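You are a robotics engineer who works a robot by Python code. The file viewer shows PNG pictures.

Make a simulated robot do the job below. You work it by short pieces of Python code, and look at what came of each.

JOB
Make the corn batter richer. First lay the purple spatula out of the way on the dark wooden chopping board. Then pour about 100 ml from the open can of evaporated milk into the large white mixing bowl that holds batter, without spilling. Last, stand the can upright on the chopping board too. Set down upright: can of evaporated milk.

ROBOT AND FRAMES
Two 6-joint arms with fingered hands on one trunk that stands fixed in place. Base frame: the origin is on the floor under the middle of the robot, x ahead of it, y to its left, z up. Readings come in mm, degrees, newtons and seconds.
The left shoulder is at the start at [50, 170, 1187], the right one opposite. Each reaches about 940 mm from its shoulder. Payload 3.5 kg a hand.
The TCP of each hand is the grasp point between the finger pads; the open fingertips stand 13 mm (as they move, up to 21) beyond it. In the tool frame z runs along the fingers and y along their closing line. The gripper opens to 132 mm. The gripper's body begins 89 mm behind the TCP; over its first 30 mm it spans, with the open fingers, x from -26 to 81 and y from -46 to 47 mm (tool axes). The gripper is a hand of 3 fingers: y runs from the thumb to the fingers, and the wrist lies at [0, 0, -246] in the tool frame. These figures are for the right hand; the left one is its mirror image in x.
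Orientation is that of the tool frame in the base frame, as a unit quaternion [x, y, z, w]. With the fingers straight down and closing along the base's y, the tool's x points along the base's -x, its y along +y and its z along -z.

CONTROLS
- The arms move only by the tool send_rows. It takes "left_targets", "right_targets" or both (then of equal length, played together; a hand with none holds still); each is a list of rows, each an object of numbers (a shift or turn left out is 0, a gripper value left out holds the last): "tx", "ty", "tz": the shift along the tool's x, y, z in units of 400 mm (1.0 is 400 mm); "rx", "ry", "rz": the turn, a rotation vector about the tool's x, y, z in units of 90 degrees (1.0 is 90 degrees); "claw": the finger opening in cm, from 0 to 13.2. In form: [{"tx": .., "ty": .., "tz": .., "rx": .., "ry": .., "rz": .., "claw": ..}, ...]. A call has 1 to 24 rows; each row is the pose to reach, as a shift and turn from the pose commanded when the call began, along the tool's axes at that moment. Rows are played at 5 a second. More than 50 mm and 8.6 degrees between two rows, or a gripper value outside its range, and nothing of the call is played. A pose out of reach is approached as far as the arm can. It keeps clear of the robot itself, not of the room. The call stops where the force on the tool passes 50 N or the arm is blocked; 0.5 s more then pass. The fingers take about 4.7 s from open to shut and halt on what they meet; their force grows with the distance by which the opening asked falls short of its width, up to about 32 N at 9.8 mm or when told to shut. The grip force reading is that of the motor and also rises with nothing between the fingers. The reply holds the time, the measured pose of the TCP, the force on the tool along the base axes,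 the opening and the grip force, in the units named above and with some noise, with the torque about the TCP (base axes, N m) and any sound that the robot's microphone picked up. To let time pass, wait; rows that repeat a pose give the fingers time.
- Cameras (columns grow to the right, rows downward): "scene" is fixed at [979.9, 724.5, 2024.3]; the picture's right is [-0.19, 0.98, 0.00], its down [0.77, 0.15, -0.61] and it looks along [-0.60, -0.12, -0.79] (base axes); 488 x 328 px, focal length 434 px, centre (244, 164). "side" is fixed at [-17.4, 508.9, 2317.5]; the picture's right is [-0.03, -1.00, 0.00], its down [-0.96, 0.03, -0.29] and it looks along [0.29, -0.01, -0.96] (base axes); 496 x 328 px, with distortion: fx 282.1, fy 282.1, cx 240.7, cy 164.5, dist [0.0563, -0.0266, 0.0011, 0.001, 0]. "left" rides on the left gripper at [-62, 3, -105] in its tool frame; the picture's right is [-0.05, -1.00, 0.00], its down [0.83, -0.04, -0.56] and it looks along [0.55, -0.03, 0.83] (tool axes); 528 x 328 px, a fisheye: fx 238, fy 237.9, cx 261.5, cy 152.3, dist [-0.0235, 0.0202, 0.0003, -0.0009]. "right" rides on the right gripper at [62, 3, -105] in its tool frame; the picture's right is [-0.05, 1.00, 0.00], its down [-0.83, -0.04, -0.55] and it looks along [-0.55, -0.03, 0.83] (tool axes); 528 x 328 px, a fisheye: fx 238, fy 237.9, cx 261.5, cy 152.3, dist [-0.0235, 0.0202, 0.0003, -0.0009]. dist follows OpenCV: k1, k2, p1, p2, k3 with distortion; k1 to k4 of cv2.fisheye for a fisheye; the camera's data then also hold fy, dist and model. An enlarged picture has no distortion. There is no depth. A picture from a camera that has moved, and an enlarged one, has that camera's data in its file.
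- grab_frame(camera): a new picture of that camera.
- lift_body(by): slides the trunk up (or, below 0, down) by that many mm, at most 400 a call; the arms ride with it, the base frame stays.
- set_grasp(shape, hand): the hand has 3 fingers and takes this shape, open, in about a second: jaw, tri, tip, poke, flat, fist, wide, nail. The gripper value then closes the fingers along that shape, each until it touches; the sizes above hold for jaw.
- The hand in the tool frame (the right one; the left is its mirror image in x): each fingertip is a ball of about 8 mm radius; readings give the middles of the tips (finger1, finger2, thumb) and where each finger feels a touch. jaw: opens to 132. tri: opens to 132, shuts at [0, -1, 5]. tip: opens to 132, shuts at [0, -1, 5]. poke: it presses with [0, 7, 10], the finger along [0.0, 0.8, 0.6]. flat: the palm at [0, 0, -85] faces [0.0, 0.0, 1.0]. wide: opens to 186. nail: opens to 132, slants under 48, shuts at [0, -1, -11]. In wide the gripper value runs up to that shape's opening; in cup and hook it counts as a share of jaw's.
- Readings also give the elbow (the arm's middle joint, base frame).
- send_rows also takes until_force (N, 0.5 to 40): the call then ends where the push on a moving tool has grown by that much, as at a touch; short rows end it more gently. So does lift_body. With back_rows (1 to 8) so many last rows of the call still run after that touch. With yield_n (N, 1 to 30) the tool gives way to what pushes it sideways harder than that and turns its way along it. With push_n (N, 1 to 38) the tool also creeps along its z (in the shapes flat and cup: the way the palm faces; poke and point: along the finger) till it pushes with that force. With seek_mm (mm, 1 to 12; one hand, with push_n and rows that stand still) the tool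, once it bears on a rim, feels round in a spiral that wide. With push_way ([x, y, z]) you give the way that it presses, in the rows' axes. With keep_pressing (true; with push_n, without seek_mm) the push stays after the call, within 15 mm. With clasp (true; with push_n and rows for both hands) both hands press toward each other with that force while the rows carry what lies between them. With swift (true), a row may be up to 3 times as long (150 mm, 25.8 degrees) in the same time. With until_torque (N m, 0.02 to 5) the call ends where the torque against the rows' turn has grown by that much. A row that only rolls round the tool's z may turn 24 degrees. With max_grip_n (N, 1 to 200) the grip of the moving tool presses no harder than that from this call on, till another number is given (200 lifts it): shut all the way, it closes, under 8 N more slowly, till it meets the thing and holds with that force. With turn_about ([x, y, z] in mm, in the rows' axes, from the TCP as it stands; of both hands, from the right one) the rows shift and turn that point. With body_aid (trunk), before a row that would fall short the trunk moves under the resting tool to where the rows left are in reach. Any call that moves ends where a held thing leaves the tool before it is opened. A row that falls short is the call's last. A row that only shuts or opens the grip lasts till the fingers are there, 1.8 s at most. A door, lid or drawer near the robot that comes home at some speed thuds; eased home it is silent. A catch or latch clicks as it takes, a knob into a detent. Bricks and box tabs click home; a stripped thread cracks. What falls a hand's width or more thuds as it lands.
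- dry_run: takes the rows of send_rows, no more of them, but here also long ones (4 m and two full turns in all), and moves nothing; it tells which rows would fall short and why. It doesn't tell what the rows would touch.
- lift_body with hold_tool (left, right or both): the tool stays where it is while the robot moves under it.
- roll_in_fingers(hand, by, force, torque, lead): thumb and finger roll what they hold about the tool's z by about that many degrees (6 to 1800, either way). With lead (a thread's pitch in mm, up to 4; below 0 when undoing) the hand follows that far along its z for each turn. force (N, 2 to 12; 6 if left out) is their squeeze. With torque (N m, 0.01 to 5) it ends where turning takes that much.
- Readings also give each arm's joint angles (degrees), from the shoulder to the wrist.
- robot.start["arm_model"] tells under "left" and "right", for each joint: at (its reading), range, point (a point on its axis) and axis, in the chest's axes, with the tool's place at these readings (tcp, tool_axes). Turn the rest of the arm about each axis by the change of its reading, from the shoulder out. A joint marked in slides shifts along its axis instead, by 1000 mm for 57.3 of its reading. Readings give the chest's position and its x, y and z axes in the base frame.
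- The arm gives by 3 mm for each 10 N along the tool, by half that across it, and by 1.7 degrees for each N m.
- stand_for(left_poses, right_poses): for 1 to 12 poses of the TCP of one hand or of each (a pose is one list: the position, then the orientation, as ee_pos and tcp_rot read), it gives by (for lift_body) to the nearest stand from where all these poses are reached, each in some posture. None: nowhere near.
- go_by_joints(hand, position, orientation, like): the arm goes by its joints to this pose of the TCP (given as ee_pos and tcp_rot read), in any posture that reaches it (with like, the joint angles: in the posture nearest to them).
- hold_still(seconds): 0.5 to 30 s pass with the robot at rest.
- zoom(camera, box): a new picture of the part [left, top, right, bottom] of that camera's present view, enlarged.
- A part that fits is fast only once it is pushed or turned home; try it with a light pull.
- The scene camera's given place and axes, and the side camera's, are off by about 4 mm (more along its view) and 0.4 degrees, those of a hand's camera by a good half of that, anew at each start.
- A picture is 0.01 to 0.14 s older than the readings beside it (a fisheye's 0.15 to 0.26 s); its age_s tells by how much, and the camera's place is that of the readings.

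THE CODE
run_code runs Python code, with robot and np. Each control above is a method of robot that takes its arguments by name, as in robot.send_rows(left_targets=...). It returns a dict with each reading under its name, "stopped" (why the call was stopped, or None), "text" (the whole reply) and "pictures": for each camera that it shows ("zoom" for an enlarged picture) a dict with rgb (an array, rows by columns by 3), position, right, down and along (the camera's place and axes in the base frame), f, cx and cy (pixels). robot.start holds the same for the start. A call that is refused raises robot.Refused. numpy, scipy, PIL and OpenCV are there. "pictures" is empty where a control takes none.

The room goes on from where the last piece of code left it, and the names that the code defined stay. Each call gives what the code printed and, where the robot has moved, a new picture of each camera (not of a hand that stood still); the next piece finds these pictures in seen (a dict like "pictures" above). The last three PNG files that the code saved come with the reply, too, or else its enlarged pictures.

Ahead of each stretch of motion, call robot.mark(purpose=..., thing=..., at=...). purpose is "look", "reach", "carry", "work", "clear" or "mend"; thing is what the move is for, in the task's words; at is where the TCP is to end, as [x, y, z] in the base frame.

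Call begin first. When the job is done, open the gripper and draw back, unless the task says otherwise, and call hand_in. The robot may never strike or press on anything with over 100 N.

Request:
begin()

```text
The code runs in /workdir/runs/start0.
t: 0.0
left_ee_pos: [682.8, 170.4, 1106.2]
left_tcp_rot: [-0.001, 1.0, 0.001, 0.0]
left_ft_force: [-0.7, 0.1, 0.2]
left_torque: [-0.01, -0.02, 0.01]
left_finger_gap: 132.1
left_finger_force: 0.0
left_shape: jaw
left_fingertips: [[-11.8, 74.2, 5.3], [11.7, 73.8, 4.8], [-0.4, -75.5, 3.5]]
left_joint angles: [0.0, 104.8, 0.0, 13.4, 0.0, -104.8, 90.0]
left_elbow: [584.3, 167.6, 1328.5]
right_ee_pos: [680.8, -170.1, 1078.8]
right_tcp_rot: [0.0, 1.0, -0.001, 0.0]
right_ft_force: [-0.8, -0.2, 0.6]
right_torque: [-0.01, 0.0, 0.03]
right_finger_gap: 131.9
right_finger_force: 0.0
right_shape: jaw
right_fingertips: [[13.1, 73.4, 4.9], [-11.9, 73.5, 4.7], [-0.2, -75.6, 4.3]]
right_joint angles: [0.0, 102.5, 0.0, 13.0, 0.0, -102.5, -90.0]
right_elbow: [584.8, -171.8, 1303.6]
trunk travel left (down, up): [-672.0, 38.0]
chest position: [1.2, -0.4, 1185.9]
chest axes: [[1.0, 0.0, -0.0004], [0.0, 1.0, 0.0], [0.0004, 0.0, 1.0]]
at 0 s; pictures: scene, right, left, side
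```

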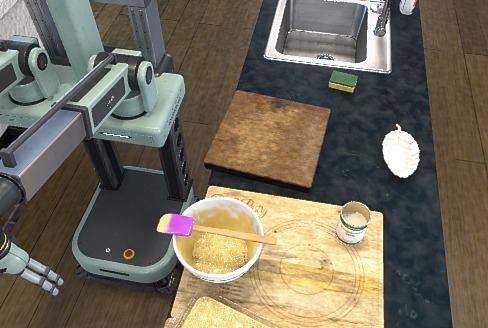

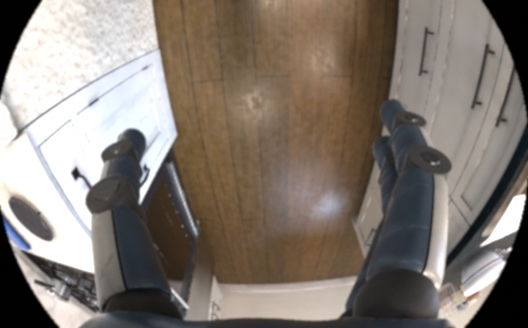

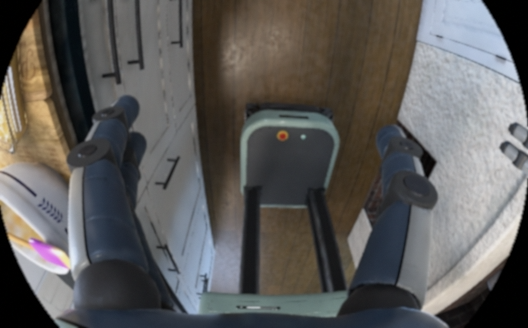

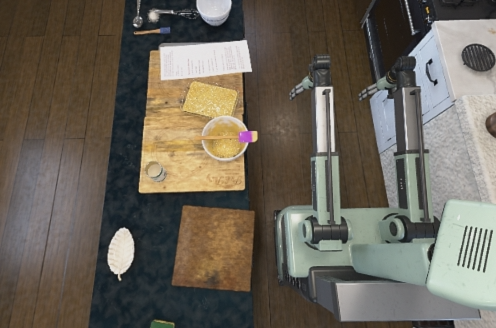

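```python
import pprint
print(robot.start.keys())
pprint.pprint(robot.start['arm_model'])
for k,v in robot.start['pictures'].items():
    print(k,{a:b for a,b in v.items() if a!='rgb'})
from PIL import Image
z1=robot.zoom(camera='scene',box=[150,180,300,290])
z2=robot.zoom(camera='scene',box=[310,185,400,255])
z3=robot.zoom(camera='side',box=[130,100,270,200])
for z in (z1,z2,z3):
    print({a:b for a,b in z['pictures']['zoom'].items() if a!='rgb'}, z['pictures']['zoom']['rgb'].shape)
```

```text
dict_keys(['stopped', 'text', 't', 'left_ee_pos', 'left_tcp_rot', 'left_ft_force', 'left_torque', 'left_finger_gap', 'left_finger_force', 'left_shape', 'left_fingertips', 'left_joint angles', 'left_elbow', 'right_ee_pos', 'right_tcp_rot', 'right_ft_force', 'right_torque', 'right_finger_gap', 'right_finger_force', 'right_shape', 'right_fingertips', 'right_joint angles', 'right_elbow', 'trunk travel left (down, up)', 'chest position', 'chest axes', 'pictures', 'arm_model'])
{'left': {'at': [0.0, 104.82, 0.01, 13.42, 0.0, -104.82, 90.0],
          'axis': [[-0.0004, 0.0, 1.0],
                   [0.0, -1.0, 0.0],
                   [0.0, 0.0, 0.0],
                   [0.9666, 0.0, 0.2562],
                   [-0.9666, 0.0, -0.2562],
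                   [0.0001, -1.0, 0.0],
                   [-0.0005, 0.0, 1.0]],
          'point': [[49.6, 170.0, -129.3],
                    [49.5, 170.0, 0.7],
                    [339.5, 170.0, 77.6],
                    [585.2, 170.0, 142.7],
                    [585.2, 170.0, 142.7],
                    [681.8, 170.0, 168.3],
                    [681.9, 170.0, 103.3]],
          'range': [[-107.0, 107.0],
                    [38.0, 138.0],
                    [0.0, 0.0],
                    [0.0, 16.0],
                    [-164.0, 164.0],
                    [-115.0, 115.0],
                    [-172.0, 172.0]],
          'slides': [False, False, False, True, False, False, False],
          'tcp': [682.0, 170.0, -78.0],
          'tool_axes': [[-1.0, 0.0, -0.0005],
                        [0.0, 1.0, 0.0],
                        [0.0005, 0.0, -1.0]]},
 'right': {'at': [0.0, 102.5, 0.0, 13.03, 0.0, -102.5, -90.0],
           'axis': [[0.0004, 0.0, -1.0],
                    [0.0, -1.0, 0.0],
                    [0.0, 0.0, 0.0],
                    [0.9762, -0.0001, 0.2168],
                    [0.9762, -0.0001, 0.2168],
                    [-0.0001, -1.0, 0.0],
                    [0.0004, 0.0, -1.0]],
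           'point': [[49.6, -170.0, -129.3],
                     [49.5, -170.0, 0.7],
                     [342.4, -170.0, 65.8],
                     [583.9, -170.0, 119.4],
                     [583.9, -170.0, 119.4],
                     [681.5, -170.1, 141.1],
                     [681.5, -170.1, 76.1]],
           'range': [[-107.0, 107.0],
                     [38.0, 138.0],
                     [0.0, 0.0],
                     [0.0, 16.0],
                     [-164.0, 164.0],
                     [-115.0, 115.0],
                     [-172.0, 172.0]],
           'slides': [False, False, False, True, False, False, False],
           'tcp': [681.6, -170.1, -105.3],
           'tool_axes': [[-1.0, 0.0001, -0.0004],
                         [0.0001, 1.0, 0.0],
                         [0.0004, 0.0, -1.0]]}}
scene {'position': array([ 979.9,  724.5, 2024.3]), 'right': array([-0.1927,  0.9813,  0.    ]), 'down': array([ 0.7742,  0.152 , -0.6144]), 'along': array([-0.6029, -0.1184, -0.789 ]), 'f': 434.0, 'cx': 244.0, 'cy': 164.0, 'age_s': 0.036}
right {'position': array([ 621.2, -168. , 1181.5]), 'right': array([ 5.200e-02,  9.986e-01, -5.000e-04]), 'down': array([ 0.8308, -0.043 ,  0.5549]), 'along': array([ 0.5541, -0.0293, -0.832 ]), 'f': 238.0, 'cx': 261.5, 'cy': 152.3, 'fy': 237.9, 'dist': array([-0.0235,  0.0202,  0.0003, -0.0009]), 'model': 'fisheye', 'age_s': 0.241}
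left {'position': array([ 746.2,  173. , 1211.3]), 'right': array([ 5.180e-02, -9.987e-01, -8.000e-04]), 'down': array([-0.8307, -0.0436,  0.555 ]), 'along': array([-0.5543, -0.0281, -0.8319]), 'f': 238.0, 'cx': 261.5, 'cy': 152.3, 'fy': 237.9, 'dist': array([-0.0235,  0.0202,  0.0003, -0.0009]), 'model': 'fisheye', 'age_s': 0.221}
side {'position': array([ -17.4,  508.9, 2317.5]), 'right': array([-0.0269, -0.9996,  0.    ]), 'down': array([-0.9578,  0.0258, -0.2862]), 'along': array([ 0.2861, -0.0077, -0.9582]), 'f': 282.1, 'cx': 240.7, 'cy': 164.5, 'fy': 282.1, 'dist': array([ 0.0563, -0.0266,  0.0011,  0.001 ,  0.    ]), 'model': 'radial', 'age_s': 0.044}
{'position': array([ 979.9,  724.5, 2024.3]), 'right': array([-0.1927,  0.9813,  0.    ]), 'down': array([ 0.7742,  0.152 , -0.6144]), 'along': array([-0.6029, -0.1184, -0.789 ]), 'f': 1294.0, 'cx': 300.7, 'cy': -47.7, 'age_s': 0.036} (328, 488, 3)
{'position': array([ 979.9,  724.5, 2024.3]), 'right': array([-0.1927,  0.9813,  0.    ]), 'down': array([ 0.7742,  0.152 , -0.6144]), 'along': array([-0.6029, -0.1184, -0.789 ]), 'f': 2033.4, 'cx': -276.1, 'cy': -98.4, 'age_s': 0.036} (328, 488, 3)
{'position': array([ -17.4,  508.9, 2317.5]), 'right': array([-0.0269, -0.9996,  0.    ]), 'down': array([-0.9578,  0.0258, -0.2862]), 'along': array([ 0.2861, -0.0077, -0.9582]), 'f': 917.0, 'cx': 379.0, 'cy': 209.0, 'age_s': 0.044} (324, 496, 3)
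at 0 s; pictures: 002_zoom.png, 003_zoom.png, 004_zoom.png
```

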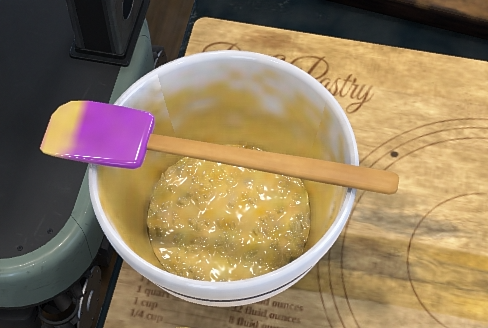

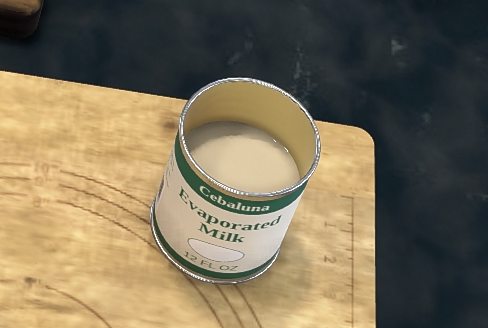

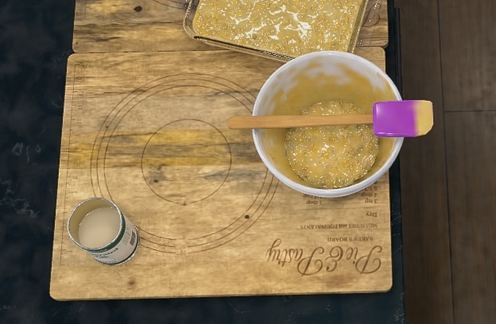

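```python
import cv2
from scipy.spatial.transform import Rotation as R
from scipy.optimize import least_squares
def ray(c,u,v):
    fx=c['f']; fy=c.get('fy',fx)
    if c.get('model')=='fisheye':
        K=np.array([[fx,0,c['cx']],[0,fy,c['cy']],[0,0,1.]])
        p=cv2.fisheye.undistortPoints(np.array([[[u,v]]],float),K,np.array(c['dist'],float))[0,0]
    elif c.get('model')=='radial':
        K=np.array([[fx,0,c['cx']],[0,fy,c['cy']],[0,0,1.]])
        p=cv2.undistortPoints(np.array([[[u,v]]],float),K,np.array(c['dist'],float))[0,0]
    else:
        p=[(u-c['cx'])/fx,(v-c['cy'])/fy]
    d=np.array(c['right'])*p[0]+np.array(c['down'])*p[1]+np.array(c['along'])
    return np.array(c['position'],float),d/np.linalg.norm(d)
def proj(c,P):
    P=np.atleast_2d(np.array(P,float))-np.array(c['position'])
    X=np.stack([P@c['right'],P@c['down'],P@c['along']],1)
    fx=c['f']; fy=c.get('fy',fx)
    K=np.array([[fx,0,c['cx']],[0,fy,c['cy']],[0,0,1.]])
    if c.get('model')=='fisheye':
        r=np.hypot(X[:,0],X[:,1]); th=np.arctan2(r,X[:,2]); k=c['dist']
        td=th*(1+k[0]*th**2+k[1]*th**4+k[2]*th**6+k[3]*th**8)
        s=td/np.maximum(r,1e-9)
        return np.stack([fx*X[:,0]*s+c['cx'],fy*X[:,1]*s+c['cy']],1)
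    if c.get('model')=='radial':
        return cv2.projectPoints(X,np.zeros(3),np.zeros(3),K,np.array(c['dist'],float))[0][:,0]
    return np.stack([fx*X[:,0]/X[:,2]+c['cx'],fy*X[:,1]/X[:,2]+c['cy']],1)
def onz(c,u,v,z):
    o,d=ray(c,u,v); return o+d*(z-o[2])/d[2]
def tri(*obs):
    A=np.zeros((3,3)); b=np.zeros(3); rs=[ray(*o) for o in obs]
    for o,d in rs:
        M=np.eye(3)-np.outer(d,d); A+=M; b+=M@o
    P=np.linalg.solve(A,b)
    return P,[round(float(np.linalg.norm(np.cross(P-o,d))),1) for o,d in rs]
def Z(cam,box): return robot.zoom(camera=cam,box=box)['pictures']['zoom']
def save(c,name,s=2,pts=None,grid=False):
    im=cv2.resize(np.ascontiguousarray(c['rgb']).astype(np.uint8),None,fx=s,fy=s,interpolation=cv2.INTER_CUBIC)
    if pts is not None:
        for p in proj(c,pts):
            if np.all(np.isfinite(p)) and abs(p).max()<5000: cv2.circle(im,(int(round((p[0]+.5)*s-.5)),int(round((p[1]+.5)*s-.5))),1,(255,0,0),-1)
    Image.fromarray(im).save(name)
np.set_printoptions(precision=1,suppress=True)
A1=z1['pictures']['zoom'];A2=z2['pictures']['zoom'];B0=z3['pictures']['zoom']
B1=Z('side',[185,108,275,168]); B2=Z('side',[125,148,195,196])
save(A1,'a1.png');save(B1,'b1.png');save(B2,'b2.png')
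```

```text
at 0 s; pictures: a1.png, b1.png, b2.png
```

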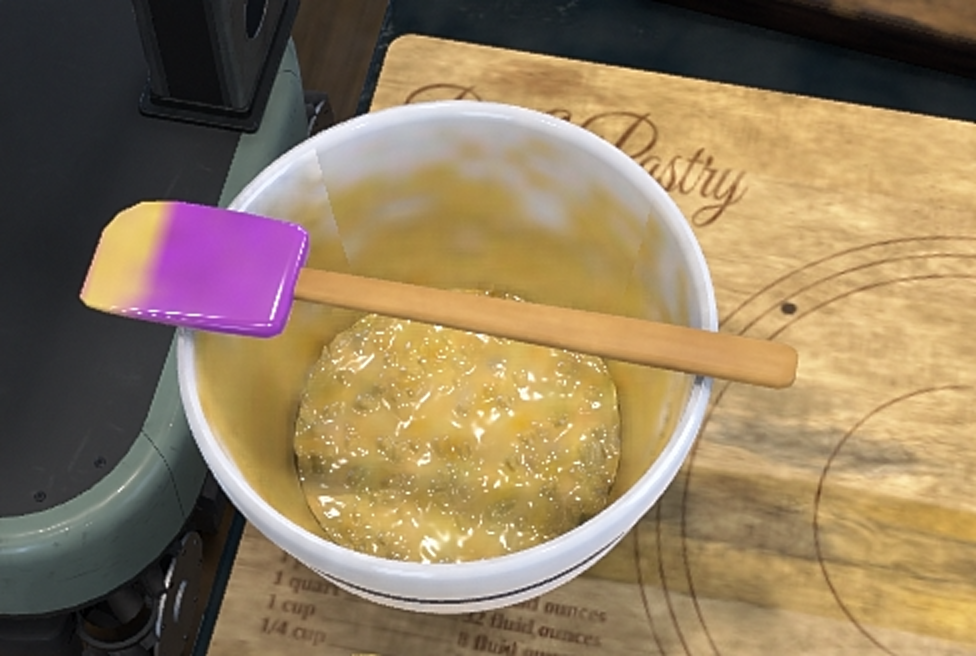

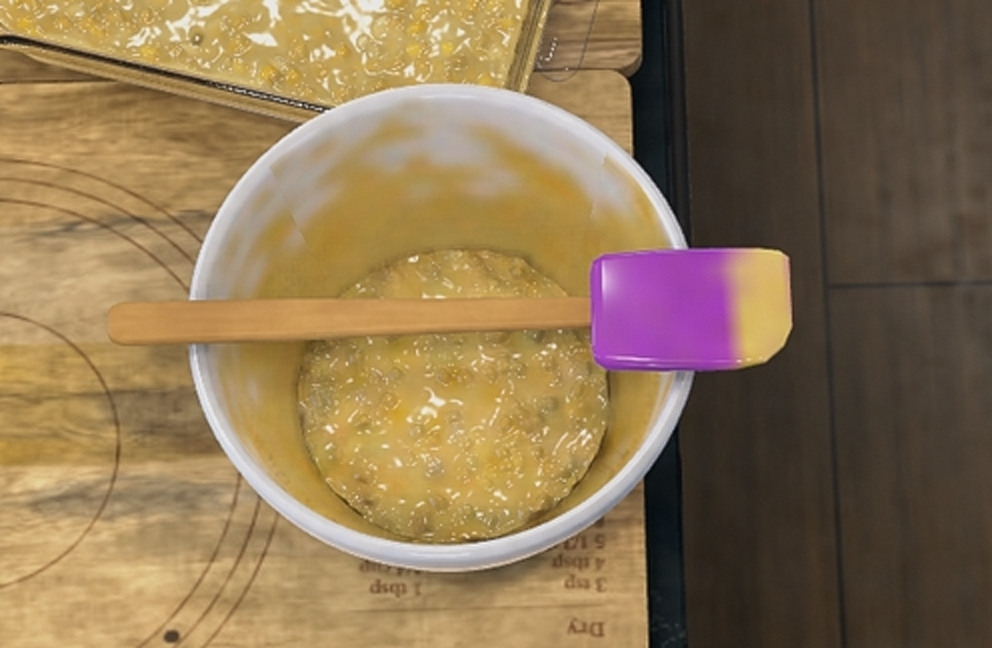

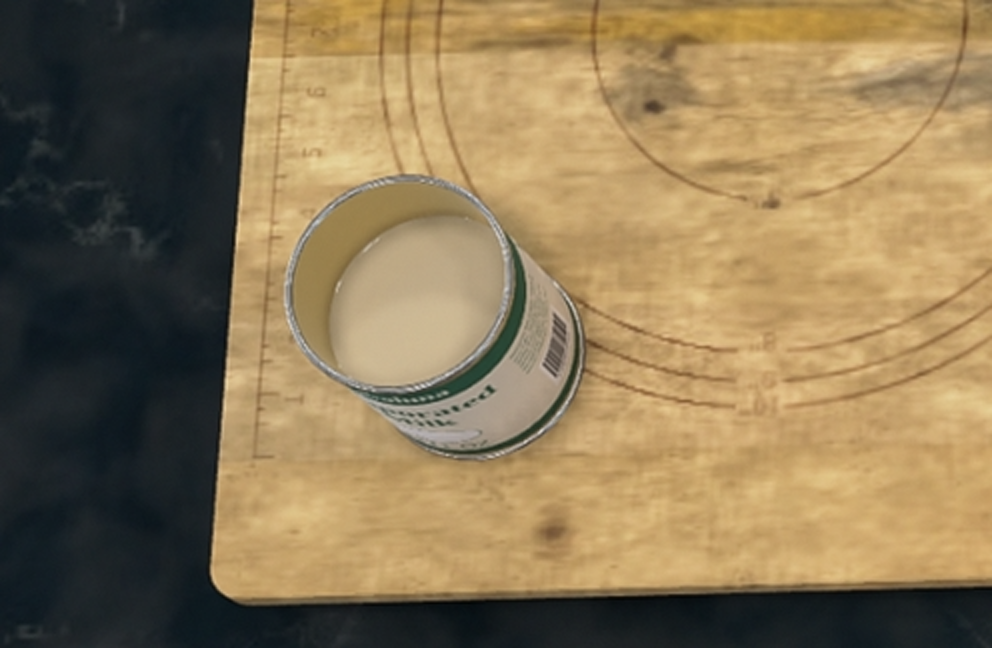

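```python
A3=Z('scene',[185,80,355,200]); B3=Z('side',[140,195,290,300])
save(A2,'a2.png');save(A3,'a3.png');save(B3,'b3.png')
```

```text
at 0 s; pictures: a2.png, a3.png, b3.png
```

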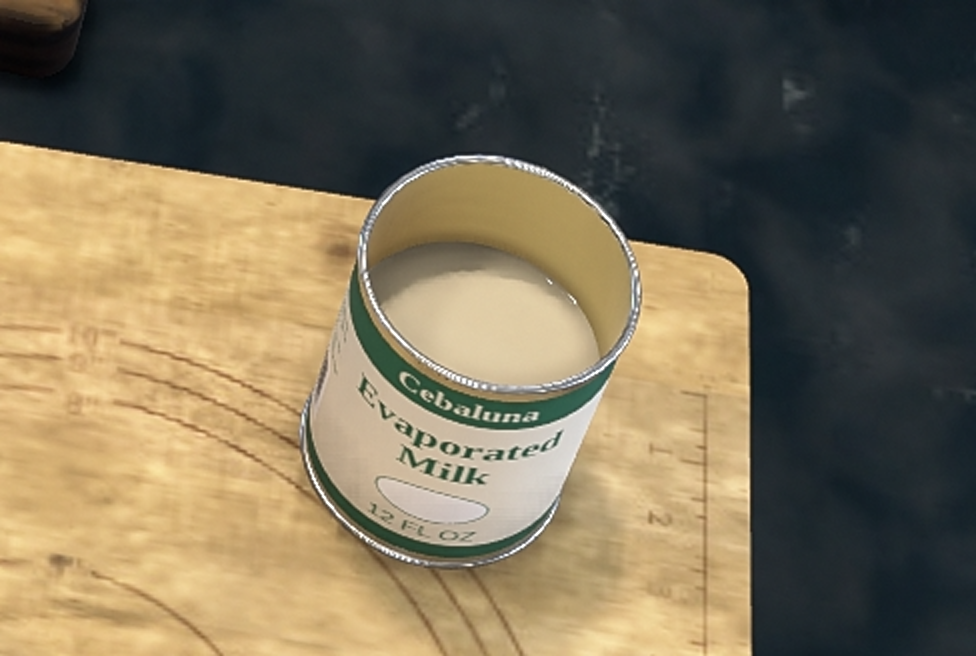

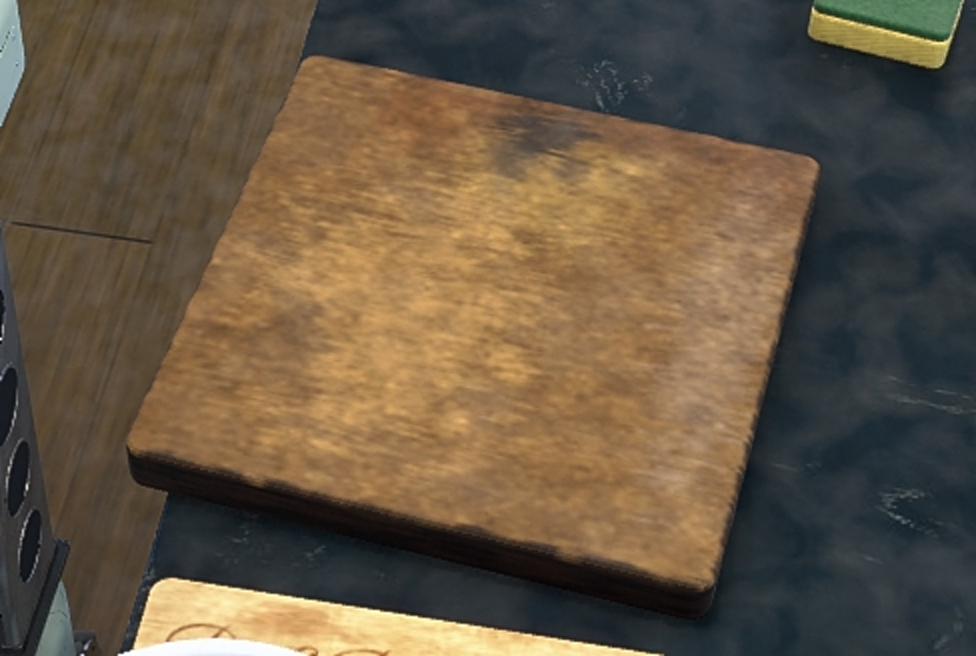

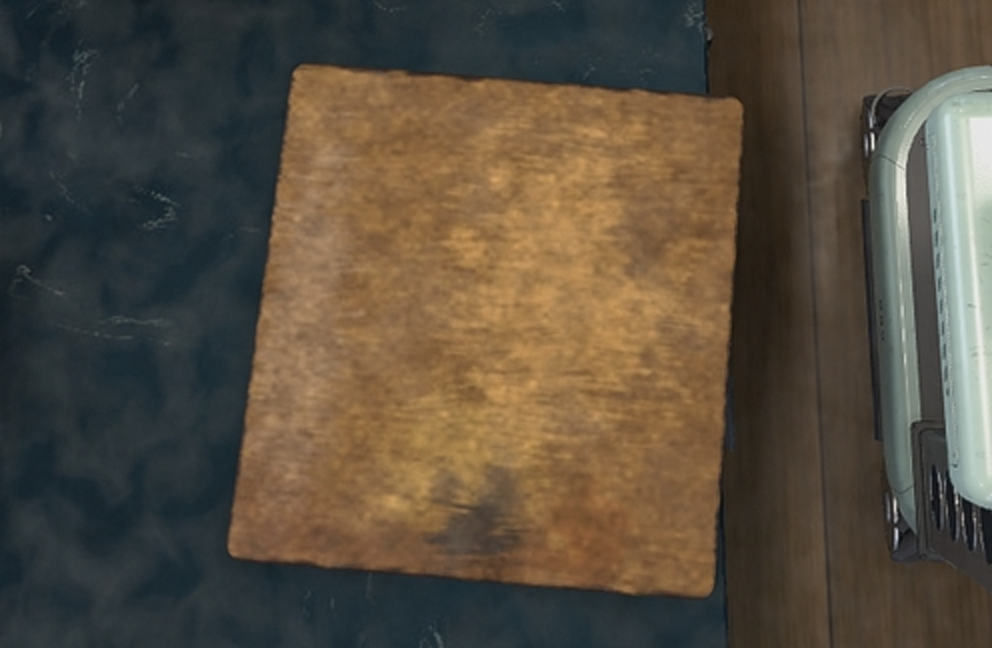

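```python
def h(c,u,v,s=2): return (c,(u+.5)/s-.5,(v+.5)/s-.5)
print('board')
for a,b in [((305,55),(713,598)),((822,158),(226,556)),((714,590),(294,64)),((124,445),(744,99))]:
    print(tri(h(A3,*a),h(B3,*b)))
print('dot',tri(h(A1,789,309),h(B1,171,636)))
print('dot2',tri(h(A2,60,563),h(B2,771,203)))
print('knot',tri(h(A2,341,250),h(B2,552,532)))
print('handle end',tri(h(A1,797,366),h(B1,108,323)))
print('handle neck',tri(h(A1,299,283),h(B1,590,310)))
print('head corner',tri(h(A1,81,295),h(B1,787,253)))
print('head corner2',tri(h(A1,137,202),h(B1,768,362)))
print('head corner3',tri(h(A1,304,227),h(B1,597,360)))
print('head corner4',tri(h(A1,278,330),h(B1,597,257)))
def fitcirc(obs,x0,fix={}):
    def res(p):
        p=p.copy()
        for k,v in fix.items(): p[k]=v
        return [np.linalg.norm(onz(*o,p[2])[:2]-p[:2])-p[3] for o in obs]
    s=least_squares(res,np.array(x0,float)); p=s.x
    for k,v in fix.items(): p[k]=v
    return p,np.std(s.fun)
ob=[h(A1,*p) for p in [(460,100),(600,137),(690,228),(718,320),(690,430),(600,525),(450,578),(300,542),(205,445),(177,350),(250,183),(350,120)]]+[h(B1,*p) for p in [(445,84),(570,113),(660,195),(693,375),(640,470),(450,556),(300,510),(215,420),(190,300),(230,192),(330,110)]]
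print('bowl',fitcirc(ob,[450,550,1050,110]))
oc=[h(A2,*p) for p in [(480,155),(570,180),(630,245),(642,290),(615,360),(520,393),(420,362),(370,302),(358,255),(395,182)]]+[h(B2,*p) for p in [(410,175),(480,200),(513,270),(480,355),(390,394),(320,368),(285,295),(318,213)]]
print('can top',fitcirc(oc,[350,880,1020,37]))
```

```text
board
(array([-198. ,  468.6,  923.5]), [3.8, 3.8])
(array([-159.3,  820.1,  931.8]), [5.0, 5.0])
(array([196.8, 783.4, 934. ]), [3.3, 3.3])
(array([160.3, 433.2, 933.4]), [2.3, 2.3])
dot (array([382.1, 699.2, 959.3]), [3.3, 3.3])
dot2 (array([404.6, 795.8, 959.1]), [3.4, 3.4])
knot (array([281.9, 870.1, 959.1]), [4.2, 4.2])
handle end (array([ 483.2,  709.3, 1095. ]), [2.9, 2.9])
handle neck (array([ 484.4,  502.9, 1093.3]), [2.0, 2.0])
head corner (array([ 507.9,  417.3, 1095.1]), [1.6, 1.6])
head corner2 (array([ 459.3,  426.4, 1091.8]), [2.6, 2.6])
head corner3 (array([ 460.2,  499.6, 1096.8]), [2.8, 2.8])
head corner4 (array([ 508.1,  499.9, 1095.2]), [1.2, 1.2])
bowl (array([ 487.1,  565.7, 1086.8,  109.5]), np.float64(1.6963028694602007))
can top (array([ 347.8,  899.1, 1060.5,   38.8]), np.float64(2.8332888047823155))
at 0 s; pictures: none, as the robot has not moved
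```

```python
A4=Z('scene',[0,245,90,305]); B4=Z('side',[275,55,395,135])
S=robot.start
def tips(S,hand='left'):
    return R.from_quat(S[hand+'_tcp_rot']).apply(np.array(S[hand+'_fingertips']))+np.array(S[hand+'_ee_pos'])
T=np.vstack([tips(S),tips(S,'right')]);print(T)
save(A4,'a4.png',pts=T);save(B4,'b4.png',pts=T)
save(S['pictures']['left'],'l0.png',pts=np.vstack([T,[[507.9,417.3,1095.1],[459.3,426.4,1091.8],[483.2,709.3,1095.]]]))
```

```text
[[ 694.5  244.6 1101. ]
 [ 671.   244.2 1101.5]
 [ 683.4   94.9 1102.5]
 [ 667.7  -96.7 1073.8]
 [ 692.7  -96.6 1074. ]
 [ 681.  -245.7 1074.7]]
at 0 s; pictures: a4.png, b4.png, l0.png
```

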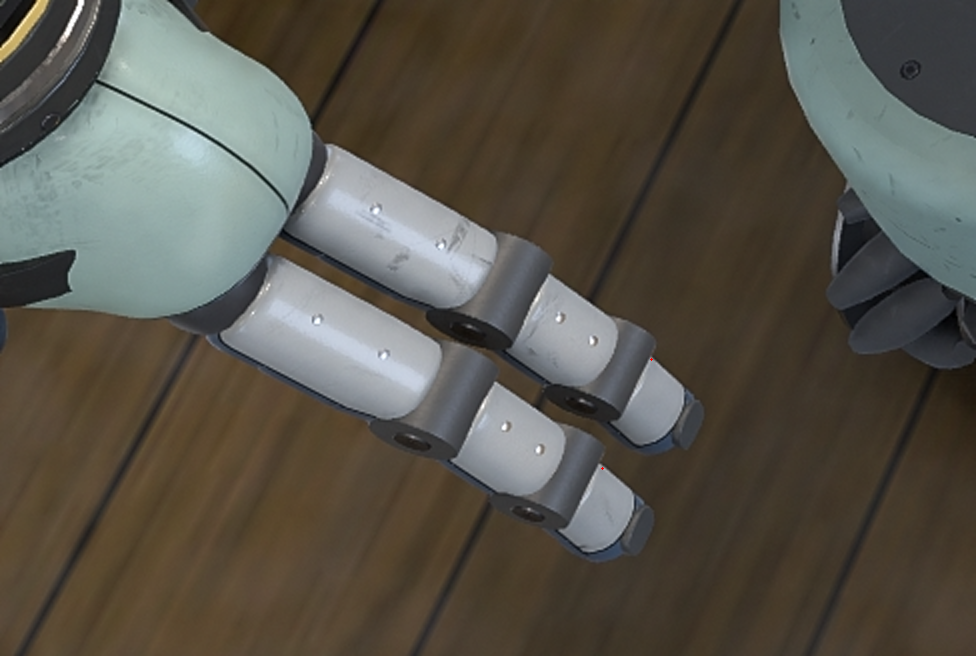

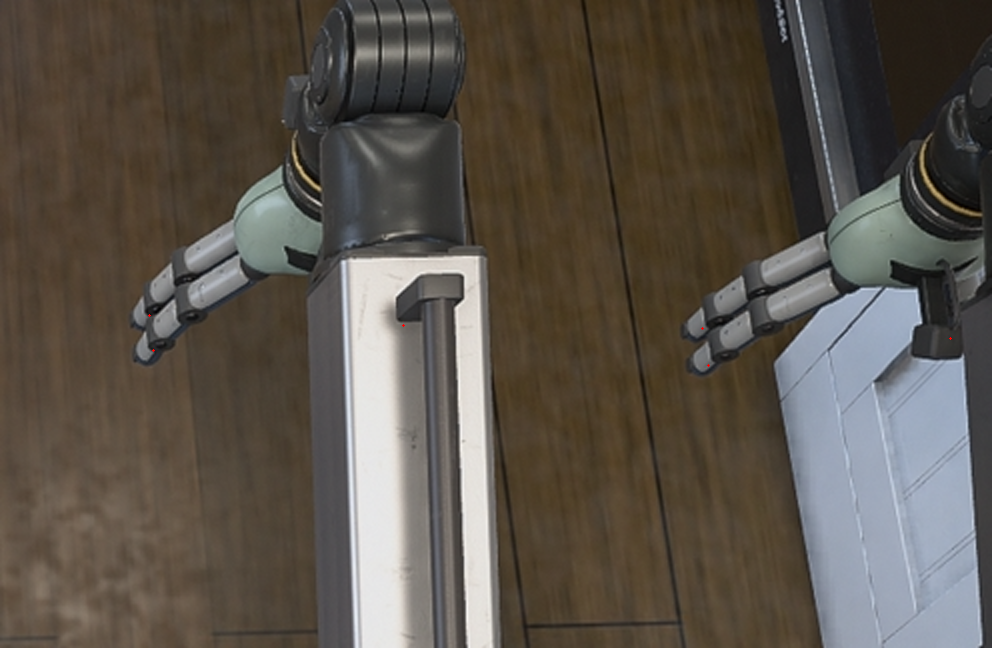

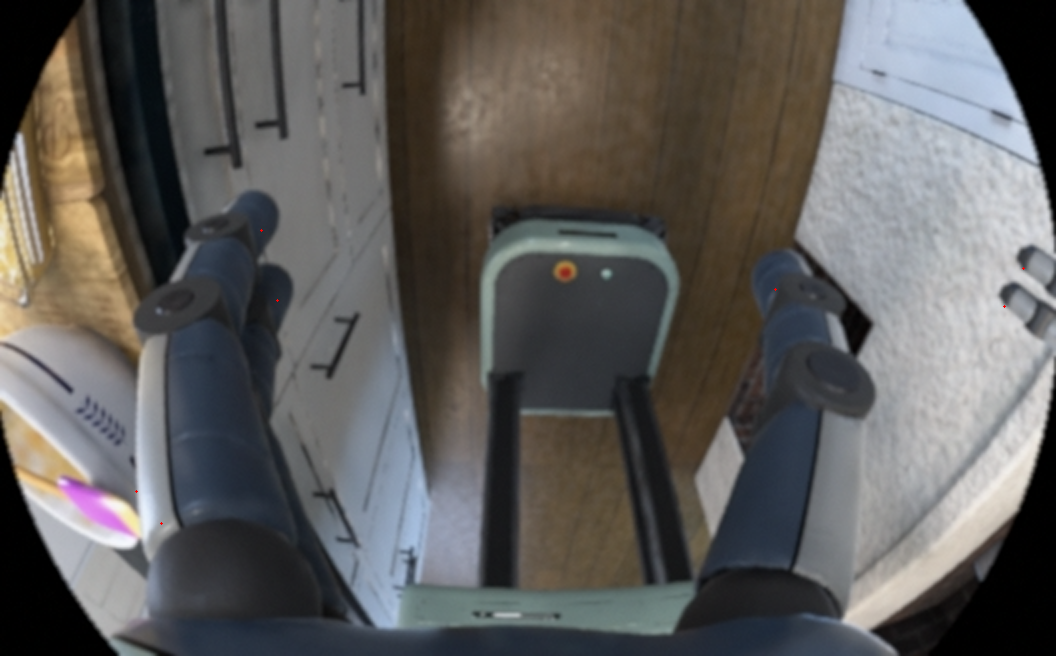

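```python
B5=Z('side',[270,65,350,118]); B6=Z('side',[280,205,360,258]); A5=Z('scene',[80,45,180,125])
sh=np.array([[50.7,169.6+d,1186.6] for d in (-80,-60,-40,0,40,60,80)])
save(B5,'b5.png',pts=T);save(B6,'b6.png',pts=sh);save(A5,'a5.png',pts=sh)
```

```text
at 0 s; pictures: b5.png, b6.png, a5.png
```

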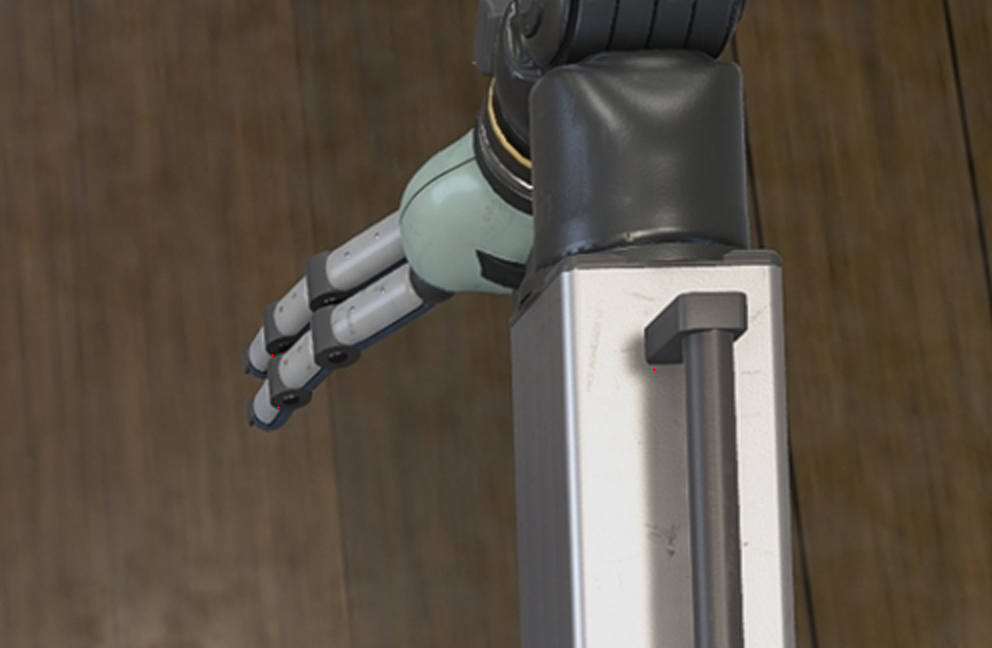

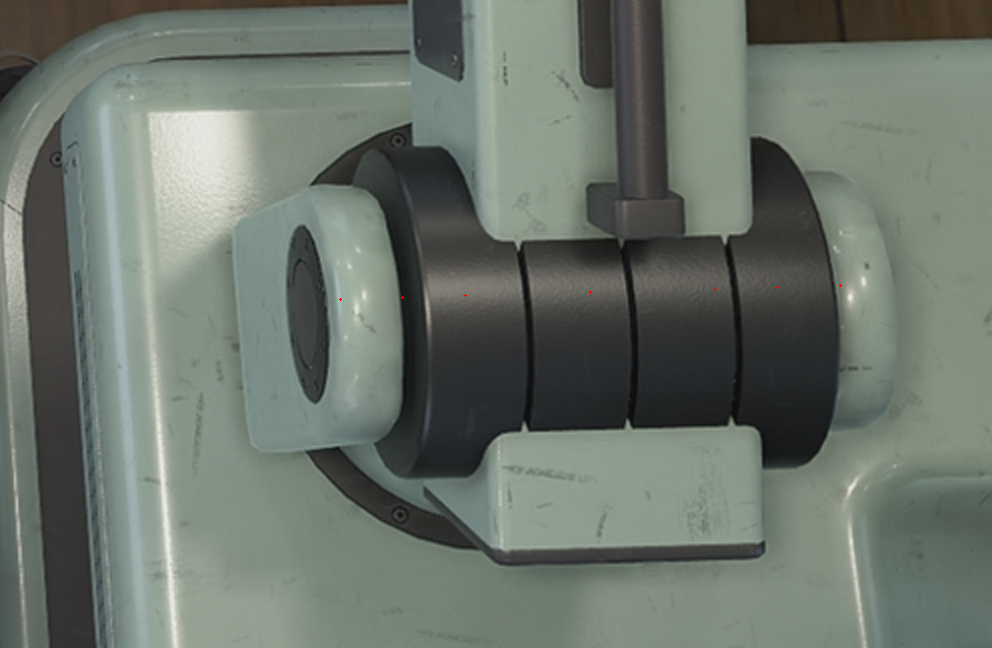

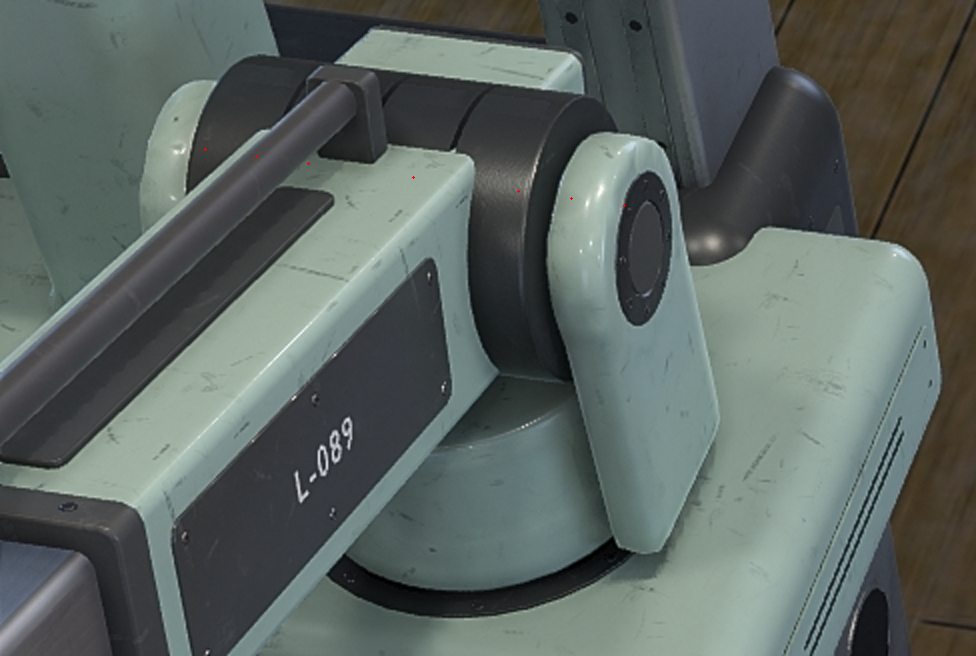

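```python
def corr(c,p):
    c=dict(c); Rm=R.from_rotvec(np.radians(p[3:6]))
    c['position']=np.array(c['position'])+p[:3]
    for k in ('right','down','along'): c[k]=Rm.apply(np.array(c[k]))
    return c
known=[('A',h(A4,610,525),T[0]),('A',h(A4,661,417),T[1]),('B',h(B5,269,412),T[1]),('B',h(B5,264,360),T[0]),('B',h(B4,702,364),T[3]),('B',h(B4,696,329),T[4]),('B',h(B6,589,307),np.array([50.7,169.6,1186.6]))]
pairs=[(h(A1,789,309),h(B1,171,636),.5),(h(A2,60,563),h(B2,771,203),.6),(h(A2,341,250),h(B2,552,532),.8),(h(A1,797,366),h(B1,108,323),1),(h(A1,299,283),h(B1,590,310),1.5),(h(A5,645,248),h(B6,307,314),.5)]+[(h(A3,*a),h(B3,*b),2.5) for a,b in [((305,55),(713,598)),((822,158),(226,556)),((714,590),(294,64)),((124,445),(744,99))]]
def perp(o,p,P):
    c=corr(o[0],p); O,d=ray(c,o[1],o[2]); e=(P-O)-((P-O)@d)*d
    return np.array([e@c['right'],e@c['down']])
def BA():
    P0=np.array([tri(a,b)[0] for a,b,s in pairs])
    def res(x):
        pa,pb=x[:6],x[6:12]; P=x[12:].reshape(-1,3); r=[pa[:3]/4.5,pa[3:]/.4,pb[:3]/4.5,pb[3:]/.4]
        for w,o,X in known: r.append(perp(o,pa if w=='A' else pb,X)/1.3)
        for (a,b,s),X in zip(pairs,P): r+= [perp(a,pa,X)/s,perp(b,pb,X)/s]
        r.append([(P[5,0]-50.7)/1,(P[5,2]-1186.6)/1,(P[0,2]-P[1,2])/.3,(P[0,2]-P[2,2])/.3])
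        return np.concatenate(r)
    s=least_squares(res,np.r_[np.zeros(12),P0.ravel()])
    return s
s=BA(); pa,pb=s.x[:6],s.x[6:12]
np.set_printoptions(precision=2)
print(pa,pb,2*s.cost); print(s.x[12:].reshape(-1,3)); print(s.fun[12:26])
def fix(c):
    p=np.array(c['position'])
    if np.linalg.norm(p-[979.9,724.5,2024.3])<.01: return corr(c,pa)
    if np.linalg.norm(p-[-17.4,508.9,2317.5])<.01: return corr(c,pb)
    return c
def g(c,u,v,s=2): return h(fix(c),u,v,s)
F=lambda obs:[(fix(o[0]),o[1],o[2]) for o in obs]
print('bowl',fitcirc(F(ob),[450,550,1050,110]))
print('can top',fitcirc(F(oc),[350,880,1020,37]))
obot=[g(A2,*p) for p in [(300,440),(315,495),(370,548),(450,569),(520,553),(555,515)]]+[g(B2,*p) for p in [(586,340),(575,395),(535,442),(470,461),(578,305)]]
print('can bottom',fitcirc(obot,[350,880,950,37]))
obat=[g(A1,*p) for p in [(295,440),(310,375),(360,320),(490,291),(610,370),(620,430),(605,500),(320,525)]]+[g(B1,*p) for p in [(450,249),(540,272),(608,400),(570,495),(460,540),(340,497),(298,400),(350,285)]]
print('batter',fitcirc(obat,[480,560,980,70]))
for a,b in [((81,295),(787,253)),((137,202),(768,362)),((304,227),(597,360)),((278,330),(597,257)),((550,330),(350,318))]: print(tri(g(A1,*a),g(B1,*b)))
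```

```text
[-0.08 -1.51  5.04 -0.17  0.35 -0.33] [ 4.13 -0.76 -5.23 -0.07 -0.07 -0.24] 9.37569522125463
[[ 381.32  695.05  976.89]
 [ 404.17  790.32  976.84]
 [ 283.4   864.28  976.91]
 [ 481.29  705.01 1109.05]
 [ 481.22  500.76 1108.34]
 [  50.48  259.19 1186.56]
 [-188.79  470.98  951.97]
 [-149.99  816.15  956.5 ]
 [ 199.13  778.86  954.2 ]
 [ 161.45  433.98  956.29]]
[-0.07  0.1  -0.46 -0.19 -0.29 -0.07 -0.66 -0.21  0.42  1.    0.24  0.12
 -0.08 -0.67]
bowl (array([ 484.19,  562.91, 1101.66,  108.41]), np.float64(0.8499598011408843))
can top (array([ 348.34,  893.46, 1076.77,   38.23]), np.float64(0.27527719152063207))
can bottom (array([348.73, 893.52, 978.91,  38.87]), np.float64(0.30650993737434296))
batter (array([ 484.5 ,  563.28, 1006.2 ,   71.29]), np.float64(0.6387544089483631))
(array([ 504.01,  416.03, 1110.23]), [0.2, 0.2])
(array([ 455.9 ,  425.35, 1107.61]), [0.8, 0.8])
(array([ 457.21,  497.7 , 1112.05]), [0.6, 0.6])
(array([ 504.59,  497.74, 1109.88]), [0.9, 0.9])
(array([ 481.81,  603.88, 1105.08]), [1.3, 1.3])
at 0 s; pictures: none, as the robot has not moved
```

```python
om=[g(A2,*p) for p in [(372,268),(400,251),(450,241),(500,251),(548,279),(578,305),(597,345)]]+[g(B2,*p) for p in [(330,320),(337,283),(367,243),(400,222),(440,214),(472,218),(335,355)]]
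print('milk',fitcirc(om,[348.5,893.5,1040,36]),fitcirc(om,[348.5,893.5,1040,36],fix={0:348.5,1:893.5}))
oi=[g(A2,*p) for p in [(480,165),(565,187),(622,248),(632,290),(607,355),(520,384),(424,355),(378,300),(367,255),(401,189)]]+[g(B2,*p) for p in [(410,183),(475,206),(505,270),(474,350),(390,386),(325,362),(293,295),(324,218)]]
print('inner',fitcirc(oi,[348.5,893.5,1075,36]))
def circ(c,r,n=60): 
    t=np.linspace(0,2*np.pi,n,endpoint=False); return np.array(c)+r*np.stack([np.cos(t),np.sin(t),0*t],1)
AM=robot.start['arm_model']['left']
def fk(q,chest=np.array([1.2,-.4,1185.9])):
    p=np.array(AM['tcp']); M=np.array(AM['tool_axes']).T
    for i in range(6,-1,-1):
        ax=np.array(AM['axis'][i]); d=q[i]-AM['at'][i]; pt=np.array(AM['point'][i])
        if not ax.any(): continue
        if AM['slides'][i]: p=p+ax*d*1000/57.3
        else:
            Q=R.from_rotvec(ax*np.radians(d)).as_matrix(); p=pt+Q@(p-pt); M=Q@M
    return p+chest,R.from_matrix(M)
def ik(P,Q,q0,chest=np.array([1.2,-.4,1185.9])):
    idx=[0,1,3,4,5,6]
    def res(x):
        q=np.zeros(7); q[idx]=x; p,r=fk(q,chest)
        return np.r_[p-P,300*(r*Q.inv()).as_rotvec()]
    s=least_squares(res,np.array(q0)[idx]); q=np.zeros(7); q[idx]=s.x; return q
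def ori(az,pitch):
    # fingers point to azimuth az, pitched down; camera on top
    a=np.radians(az); p=np.radians(pitch)
    z=np.array([np.cos(a)*np.cos(p),np.sin(a)*np.cos(p),-np.sin(p)]); y=np.array([-np.sin(a),np.cos(a),0])
    return R.from_matrix(np.stack([np.cross(y,z),y,z],1))
q=np.array(S['left_joint angles'])
np.set_printoptions(precision=1)
for n,P,Q in [('hover',[481,545,1165],ori(90,90)),('grasp',[481,545,1114],ori(90,90)),('mid',[250,610,1140],ori(88,90)),('lay',[-40,612,970],ori(84,90)),('up',[-20,620,1060],ori(84,90)),('m',[150,720,1100],ori(80,60)),('pre',[325,800,1085],ori(76,30)),('can',[349,898,1025],ori(76,30)),('lift',[349,880,1130],ori(80,30)),('bowl',[430,563,1170],ori(100,30))]:
    q=ik(np.array(P,float),Q,q); print(n,q)
qb=q
for az in (90,110,130,150):
  q=qb
  for th in (0,30,60):
    a=np.radians(az); ax=np.array([np.cos(a),np.sin(a),0]); dr=np.array([np.sin(a),-np.cos(a),0])
    Rt=R.from_rotvec(ax*np.radians(th)); lip=np.array([484,563,1215-th*1.2])
    P=lip-Rt.apply(dr*38+[0,0,52]); q=ik(P,Rt*ori(az,30),q); print(az,th,P,q)
for az in (110,120,135): print(az,ik(np.array([105,715,1005.]),ori(az,30),qb))
```

```text
milk (array([ 349.07,  893.33, 1035.29,   36.23]), np.float64(0.28325405023363365)) (array([ 348.5 ,  893.5 , 1033.65,   36.82]), np.float64(0.4387959743774249))
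inner (array([ 348.39,  893.5 , 1076.48,   35.56]), np.float64(0.3132272528268171))
hover [  41.1  111.5    0.    11.1   -0.  -111.5  138.9]
grasp [  41.1  106.9    0.    10.1   -0.  -106.9  138.9]
mid [  65.6  112.4    0.     5.9   -0.  -112.5  112.3]
lay [101.6  93.8   0.    1.9  -0.  -93.8  72.4]
up [  98.9  104.7    0.     2.9   -0.  -104.7   75.1]
m [ 79.7 106.2   0.    2.   -0.2 -76.2  90.3]
pre [ 62.3  92.6   0.    3.4 -21.  -35.1 114.3]
can [ 64.7  86.2   0.    9.1 -21.  -28.3 114.4]
lift [ 62.4  96.7   0.    8.5 -23.8 -40.4 117.5]
bowl [ 23.8 103.2   0.    2.7 -57.6 -85.  161.7]
90 0 [ 446.  563. 1163.] [ 24.5 102.9   0.    1.5 -54.2 -76.2 156. ]
90 30 [ 425.1  563.  1153. ] [ 22.4  98.8   0.    3.3 -63.7 -88.2 135.6]
90 60 [ 420.   563.  1149.9] [ 20.7  92.8   0.    5.1 -75.7 -96.4 115.3]
110 0 [ 448.3  550.  1163. ] [ 20.9 101.2   0.    5.4 -60.3 -94.8 169.8]
110 30 [ 428.6  542.9 1153. ] [  20.9   97.6    0.     7.4  -65.4 -107.   145.9]
110 60 [ 423.8  541.1 1149.9] [  20.8   92.4    0.     9.5  -75.1 -115.5  120.8]
130 0 [ 454.9  538.6 1163. ] [  20.8   99.7    0.     9.6  -61.5 -111.4  180.9]
130 30 [ 438.9  525.1 1153. ] [  22.    96.7    0.    11.6  -63.6 -123.5  155.6]
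130 60 [ 434.9  521.8 1149.9] [  23.1   92.2    0.    13.5  -72.3 -132.5  127.1]
150 0 [ 465.   530.1 1163. ] [  23.    98.7    0.    13.6  -59.  -126.3  191.9]
150 30 [ 454.5  512.  1153. ] [  25.    96.1    0.    15.3  -57.9 -138.   167.3]
150 60 [ 452.   507.5 1149.9] [  26.8   92.     0.    17.   -65.7 -147.6  136.4]
110 [ 69.8  81.    0.   -2.7 -55.1 -43.  159.3]
120 [ 66.   81.6   0.   -1.2 -59.1 -54.8 168.5]
135 [ 62.5  82.5   0.    1.6 -60.8 -71.1 177.8]
at 0 s; pictures: none, as the robot has not moved
```

```python
from scipy.interpolate import BSpline
from scipy.spatial.transform import Slerp
cmd={'P':np.array([683.0,170.0,1107.0]),'Q':R.from_quat([0,1,0,0])}
def rows_of(poses):
    out=[]
    for p in poses:
        t=cmd['Q'].inv().apply(np.array(p[0])-cmd['P'])/400; r=np.degrees((cmd['Q'].inv()*p[1]).as_rotvec())/90
        d=dict(zip(('tx','ty','tz','rx','ry','rz'),map(float,np.r_[t,r])))
        if len(p)>2 and p[2] is not None: d['claw']=float(p[2])
        out.append(d)
    return out
def ease(n,a=.3):
    t=np.linspace(0,1,2001); v=np.where(t<a,np.sin(np.pi/2*t/a)**1.5,np.where(t>1-a,np.abs(np.sin(np.pi/2*(1-t)/a))**1.5,1)) if False else np.sin(np.pi/2*np.clip(np.minimum(t,1-t)/a,0,1))**1.5
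    c=np.cumsum(v); c/=c[-1]; return np.interp(np.arange(1,n+1)/n,t,c)
def curve(ctrl,s):
    ctrl=np.array(ctrl,float); k=min(2,len(ctrl)-1); kn=np.r_[[0]*k,np.linspace(0,1,len(ctrl)-k+1),[1]*k]
    u=np.linspace(0,1,1000); X=BSpline(kn,ctrl,k)(u); L=np.r_[0,np.cumsum(np.linalg.norm(np.diff(X[:,:3],axis=0),axis=1))]
    return BSpline(kn,ctrl,k)(np.interp(s,L/L[-1],u))
def check(poses,show=True):
    q=np.array(S['left_joint angles']); P,Q=cmd['P'],cmd['Q']
    for p in poses:
        q=ik(np.array(p[0]),p[1],q,np.array(S['chest position']))
        if show: print(np.array(p[0]),'d %.0f r %.1f'%(np.linalg.norm(p[0]-P),np.degrees((p[1]*Q.inv()).magnitude())),q)
        P,Q=np.array(p[0]),p[1]
    print(robot.dry_run(left_targets=rows_of(poses))['text'])
def show(S):
    print({k:S[k] for k in S if k.startswith('left') or k in('stopped','t','chest position') or 'sound' in k})
def go(poses,**kw):
    global S
    S=robot.send_rows(left_targets=rows_of(poses),**kw)
    if S['stopped']: cmd['P']=np.array(S['left_ee_pos'],float); cmd['Q']=R.from_quat(S['left_tcp_rot'])
    else: cmd['P']=np.array(poses[-1][0],float); cmd['Q']=poses[-1][1]
    show(S); return S
n=22
Ps=curve([cmd['P'],[640,255,1172],[520,470,1176],[481.3,540,1176],[481.3,540,1117]],ease(n,.35))
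az=np.r_[90*ease(17,.3),[90]*5]
poses=[(P,ori(a,90),4.5) for P,a in zip(Ps,az)]
check(poses)
```

```text
[ 682.6  170.9 1107.7] d 1 r 0.5 [   0.1  104.8    0.    13.4   -0.  -104.8   90.4]
[ 680.6  174.8 1110.6] d 5 r 2.2 [   0.5  105.1    0.    13.3   -0.  -105.1   92.2]
[ 676.5  182.8 1116.4] d 11 r 4.2 [   1.2  105.7    0.    13.2   -0.  -105.7   95.6]
[ 669.9  195.6 1124.8] d 17 r 5.9 [   2.4  106.6    0.    13.    -0.  -106.6  100.4]
[ 660.9  213.1 1135.1] d 22 r 7.0 [   4.1  107.6    0.    12.7   -0.  -107.7  105.7]
[ 649.5  234.7 1145.9] d 27 r 7.2 [   6.2  108.8    0.    12.4   -0.  -108.9  110.8]
[ 636.3  259.6 1155.9] d 30 r 7.2 [   8.7  110.     0.    12.1   -0.  -110.   115.5]
[ 622.   286.2 1163.9] d 31 r 7.2 [  11.5  111.     0.    11.7   -0.  -111.   119.9]
[ 607.2  313.3 1169.6] d 31 r 7.2 [  14.5  111.7    0.    11.4   -0.  -111.8  124.2]
[ 592.2  340.6 1172.9] d 31 r 7.2 [  17.5  112.3    0.    11.1   -0.  -112.3  128.3]
[ 576.9  368.  1174.1] d 31 r 7.2 [  20.7  112.6    0.    10.8   -0.  -112.6  132.4]
[ 561.6  395.4 1174.6] d 31 r 7.2 [  23.8  112.7    0.    10.6   -0.  -112.8  136.4]
[ 546.4  422.8 1175.1] d 31 r 7.0 [  27.1  112.8    0.    10.5   -0.  -112.9  140.2]
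[ 531.1  450.2 1175.5] d 31 r 5.9 [  30.3  112.9    0.    10.5   -0.  -112.9  142.9]
[ 515.9  477.5 1175.8] d 31 r 4.2 [  33.5  112.9    0.    10.6   -0.  -112.9  143.9]
[ 501.4  503.6 1176. ] d 30 r 2.2 [  36.5  112.8    0.    10.8   -0.  -112.8  143. ]
[ 489.3  525.6 1168.5] d 26 r 0.5 [  39.1  112.     0.    10.8   -0.  -112.   140.9]
[ 483.5  536.  1150.1] d 22 r 0.0 [  40.2  110.3    0.    10.6   -0.  -110.3  139.7]
[ 481.8  539.1 1134. ] d 17 r 0.0 [  40.6  108.8    0.    10.3   -0.  -108.8  139.4]
[ 481.4  539.9 1123.3] d 11 r 0.0 [  40.7  107.8    0.    10.1   -0.  -107.9  139.3]
[ 481.3  540.  1118.1] d 5 r 0.0 [  40.7  107.4    0.    10.    -0.  -107.4  139.3]
[ 481.3  540.  1117. ] d 1 r 0.0 [  40.7  107.3    0.    10.    -0.  -107.3  139.3]
every row is in reach
left fingertips at the last pose, as now bent (base frame): [[407.0, 552.0, 1113.0], [407.0, 528.0, 1113.0], [556.0, 540.0, 1114.0]]
at 0 s; pictures: scene, side
```

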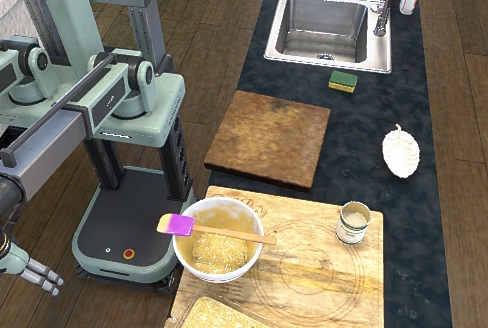

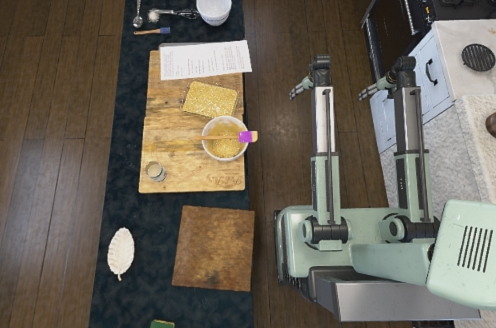

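```python
cl=np.r_[np.linspace(13.2,4.5,18)[1:],[4.5]*5]
poses=[(P,ori(a,90),c) for P,a,c in zip(Ps,az,cl)]
robot.mark(purpose='reach',thing='purple spatula',at=[481.3,540,1117])
go(poses)
print(tips(S))
A=fix(Z('scene',[165,190,265,257])); B=fix(Z('side',[190,108,272,162])); L=robot.grab_frame(camera='left')['pictures']['left']
hl=np.array([[481.3,y,1108] for y in range(500,710,20)])
save(A,'a.png',pts=np.vstack([tips(S),hl]));save(B,'b.png',pts=np.vstack([tips(S),hl]));save(L,'l.png',pts=np.vstack([tips(S),hl]))
```

```text
{'stopped': None, 't': 5.7, 'left_ee_pos': [479.4, 540.4, 1117.9], 'left_tcp_rot': [0.707, -0.707, 0.0, 0.001], 'left_ft_force': [1.8, 0.4, -0.8], 'left_torque': [0.01, -0.02, 0.01], 'left_finger_gap': 43.8, 'left_finger_force': 0.2, 'left_shape': 'jaw', 'left_fingertips': [[-11.5, 30.6, 6.0], [11.6, 31.5, 5.6], [0.5, -30.7, 4.5]], 'left_joint angles': [40.7, 107.4, 0.0, 10.0, 0.1, -107.5, 139.5], 'left_elbow': [406.9, 473.3, 1332.4], "left joints allow a turn about the tool's z of": [310.0, -30.0], 'chest position': [0.9, 0.1, 1185.9]}
[[ 448.8  551.9 1111.9]
 [ 447.9  528.8 1112.4]
 [ 510.1  539.9 1113.4]]
at 6 s; pictures: scene, left, side, a.png, b.png, l.png
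```

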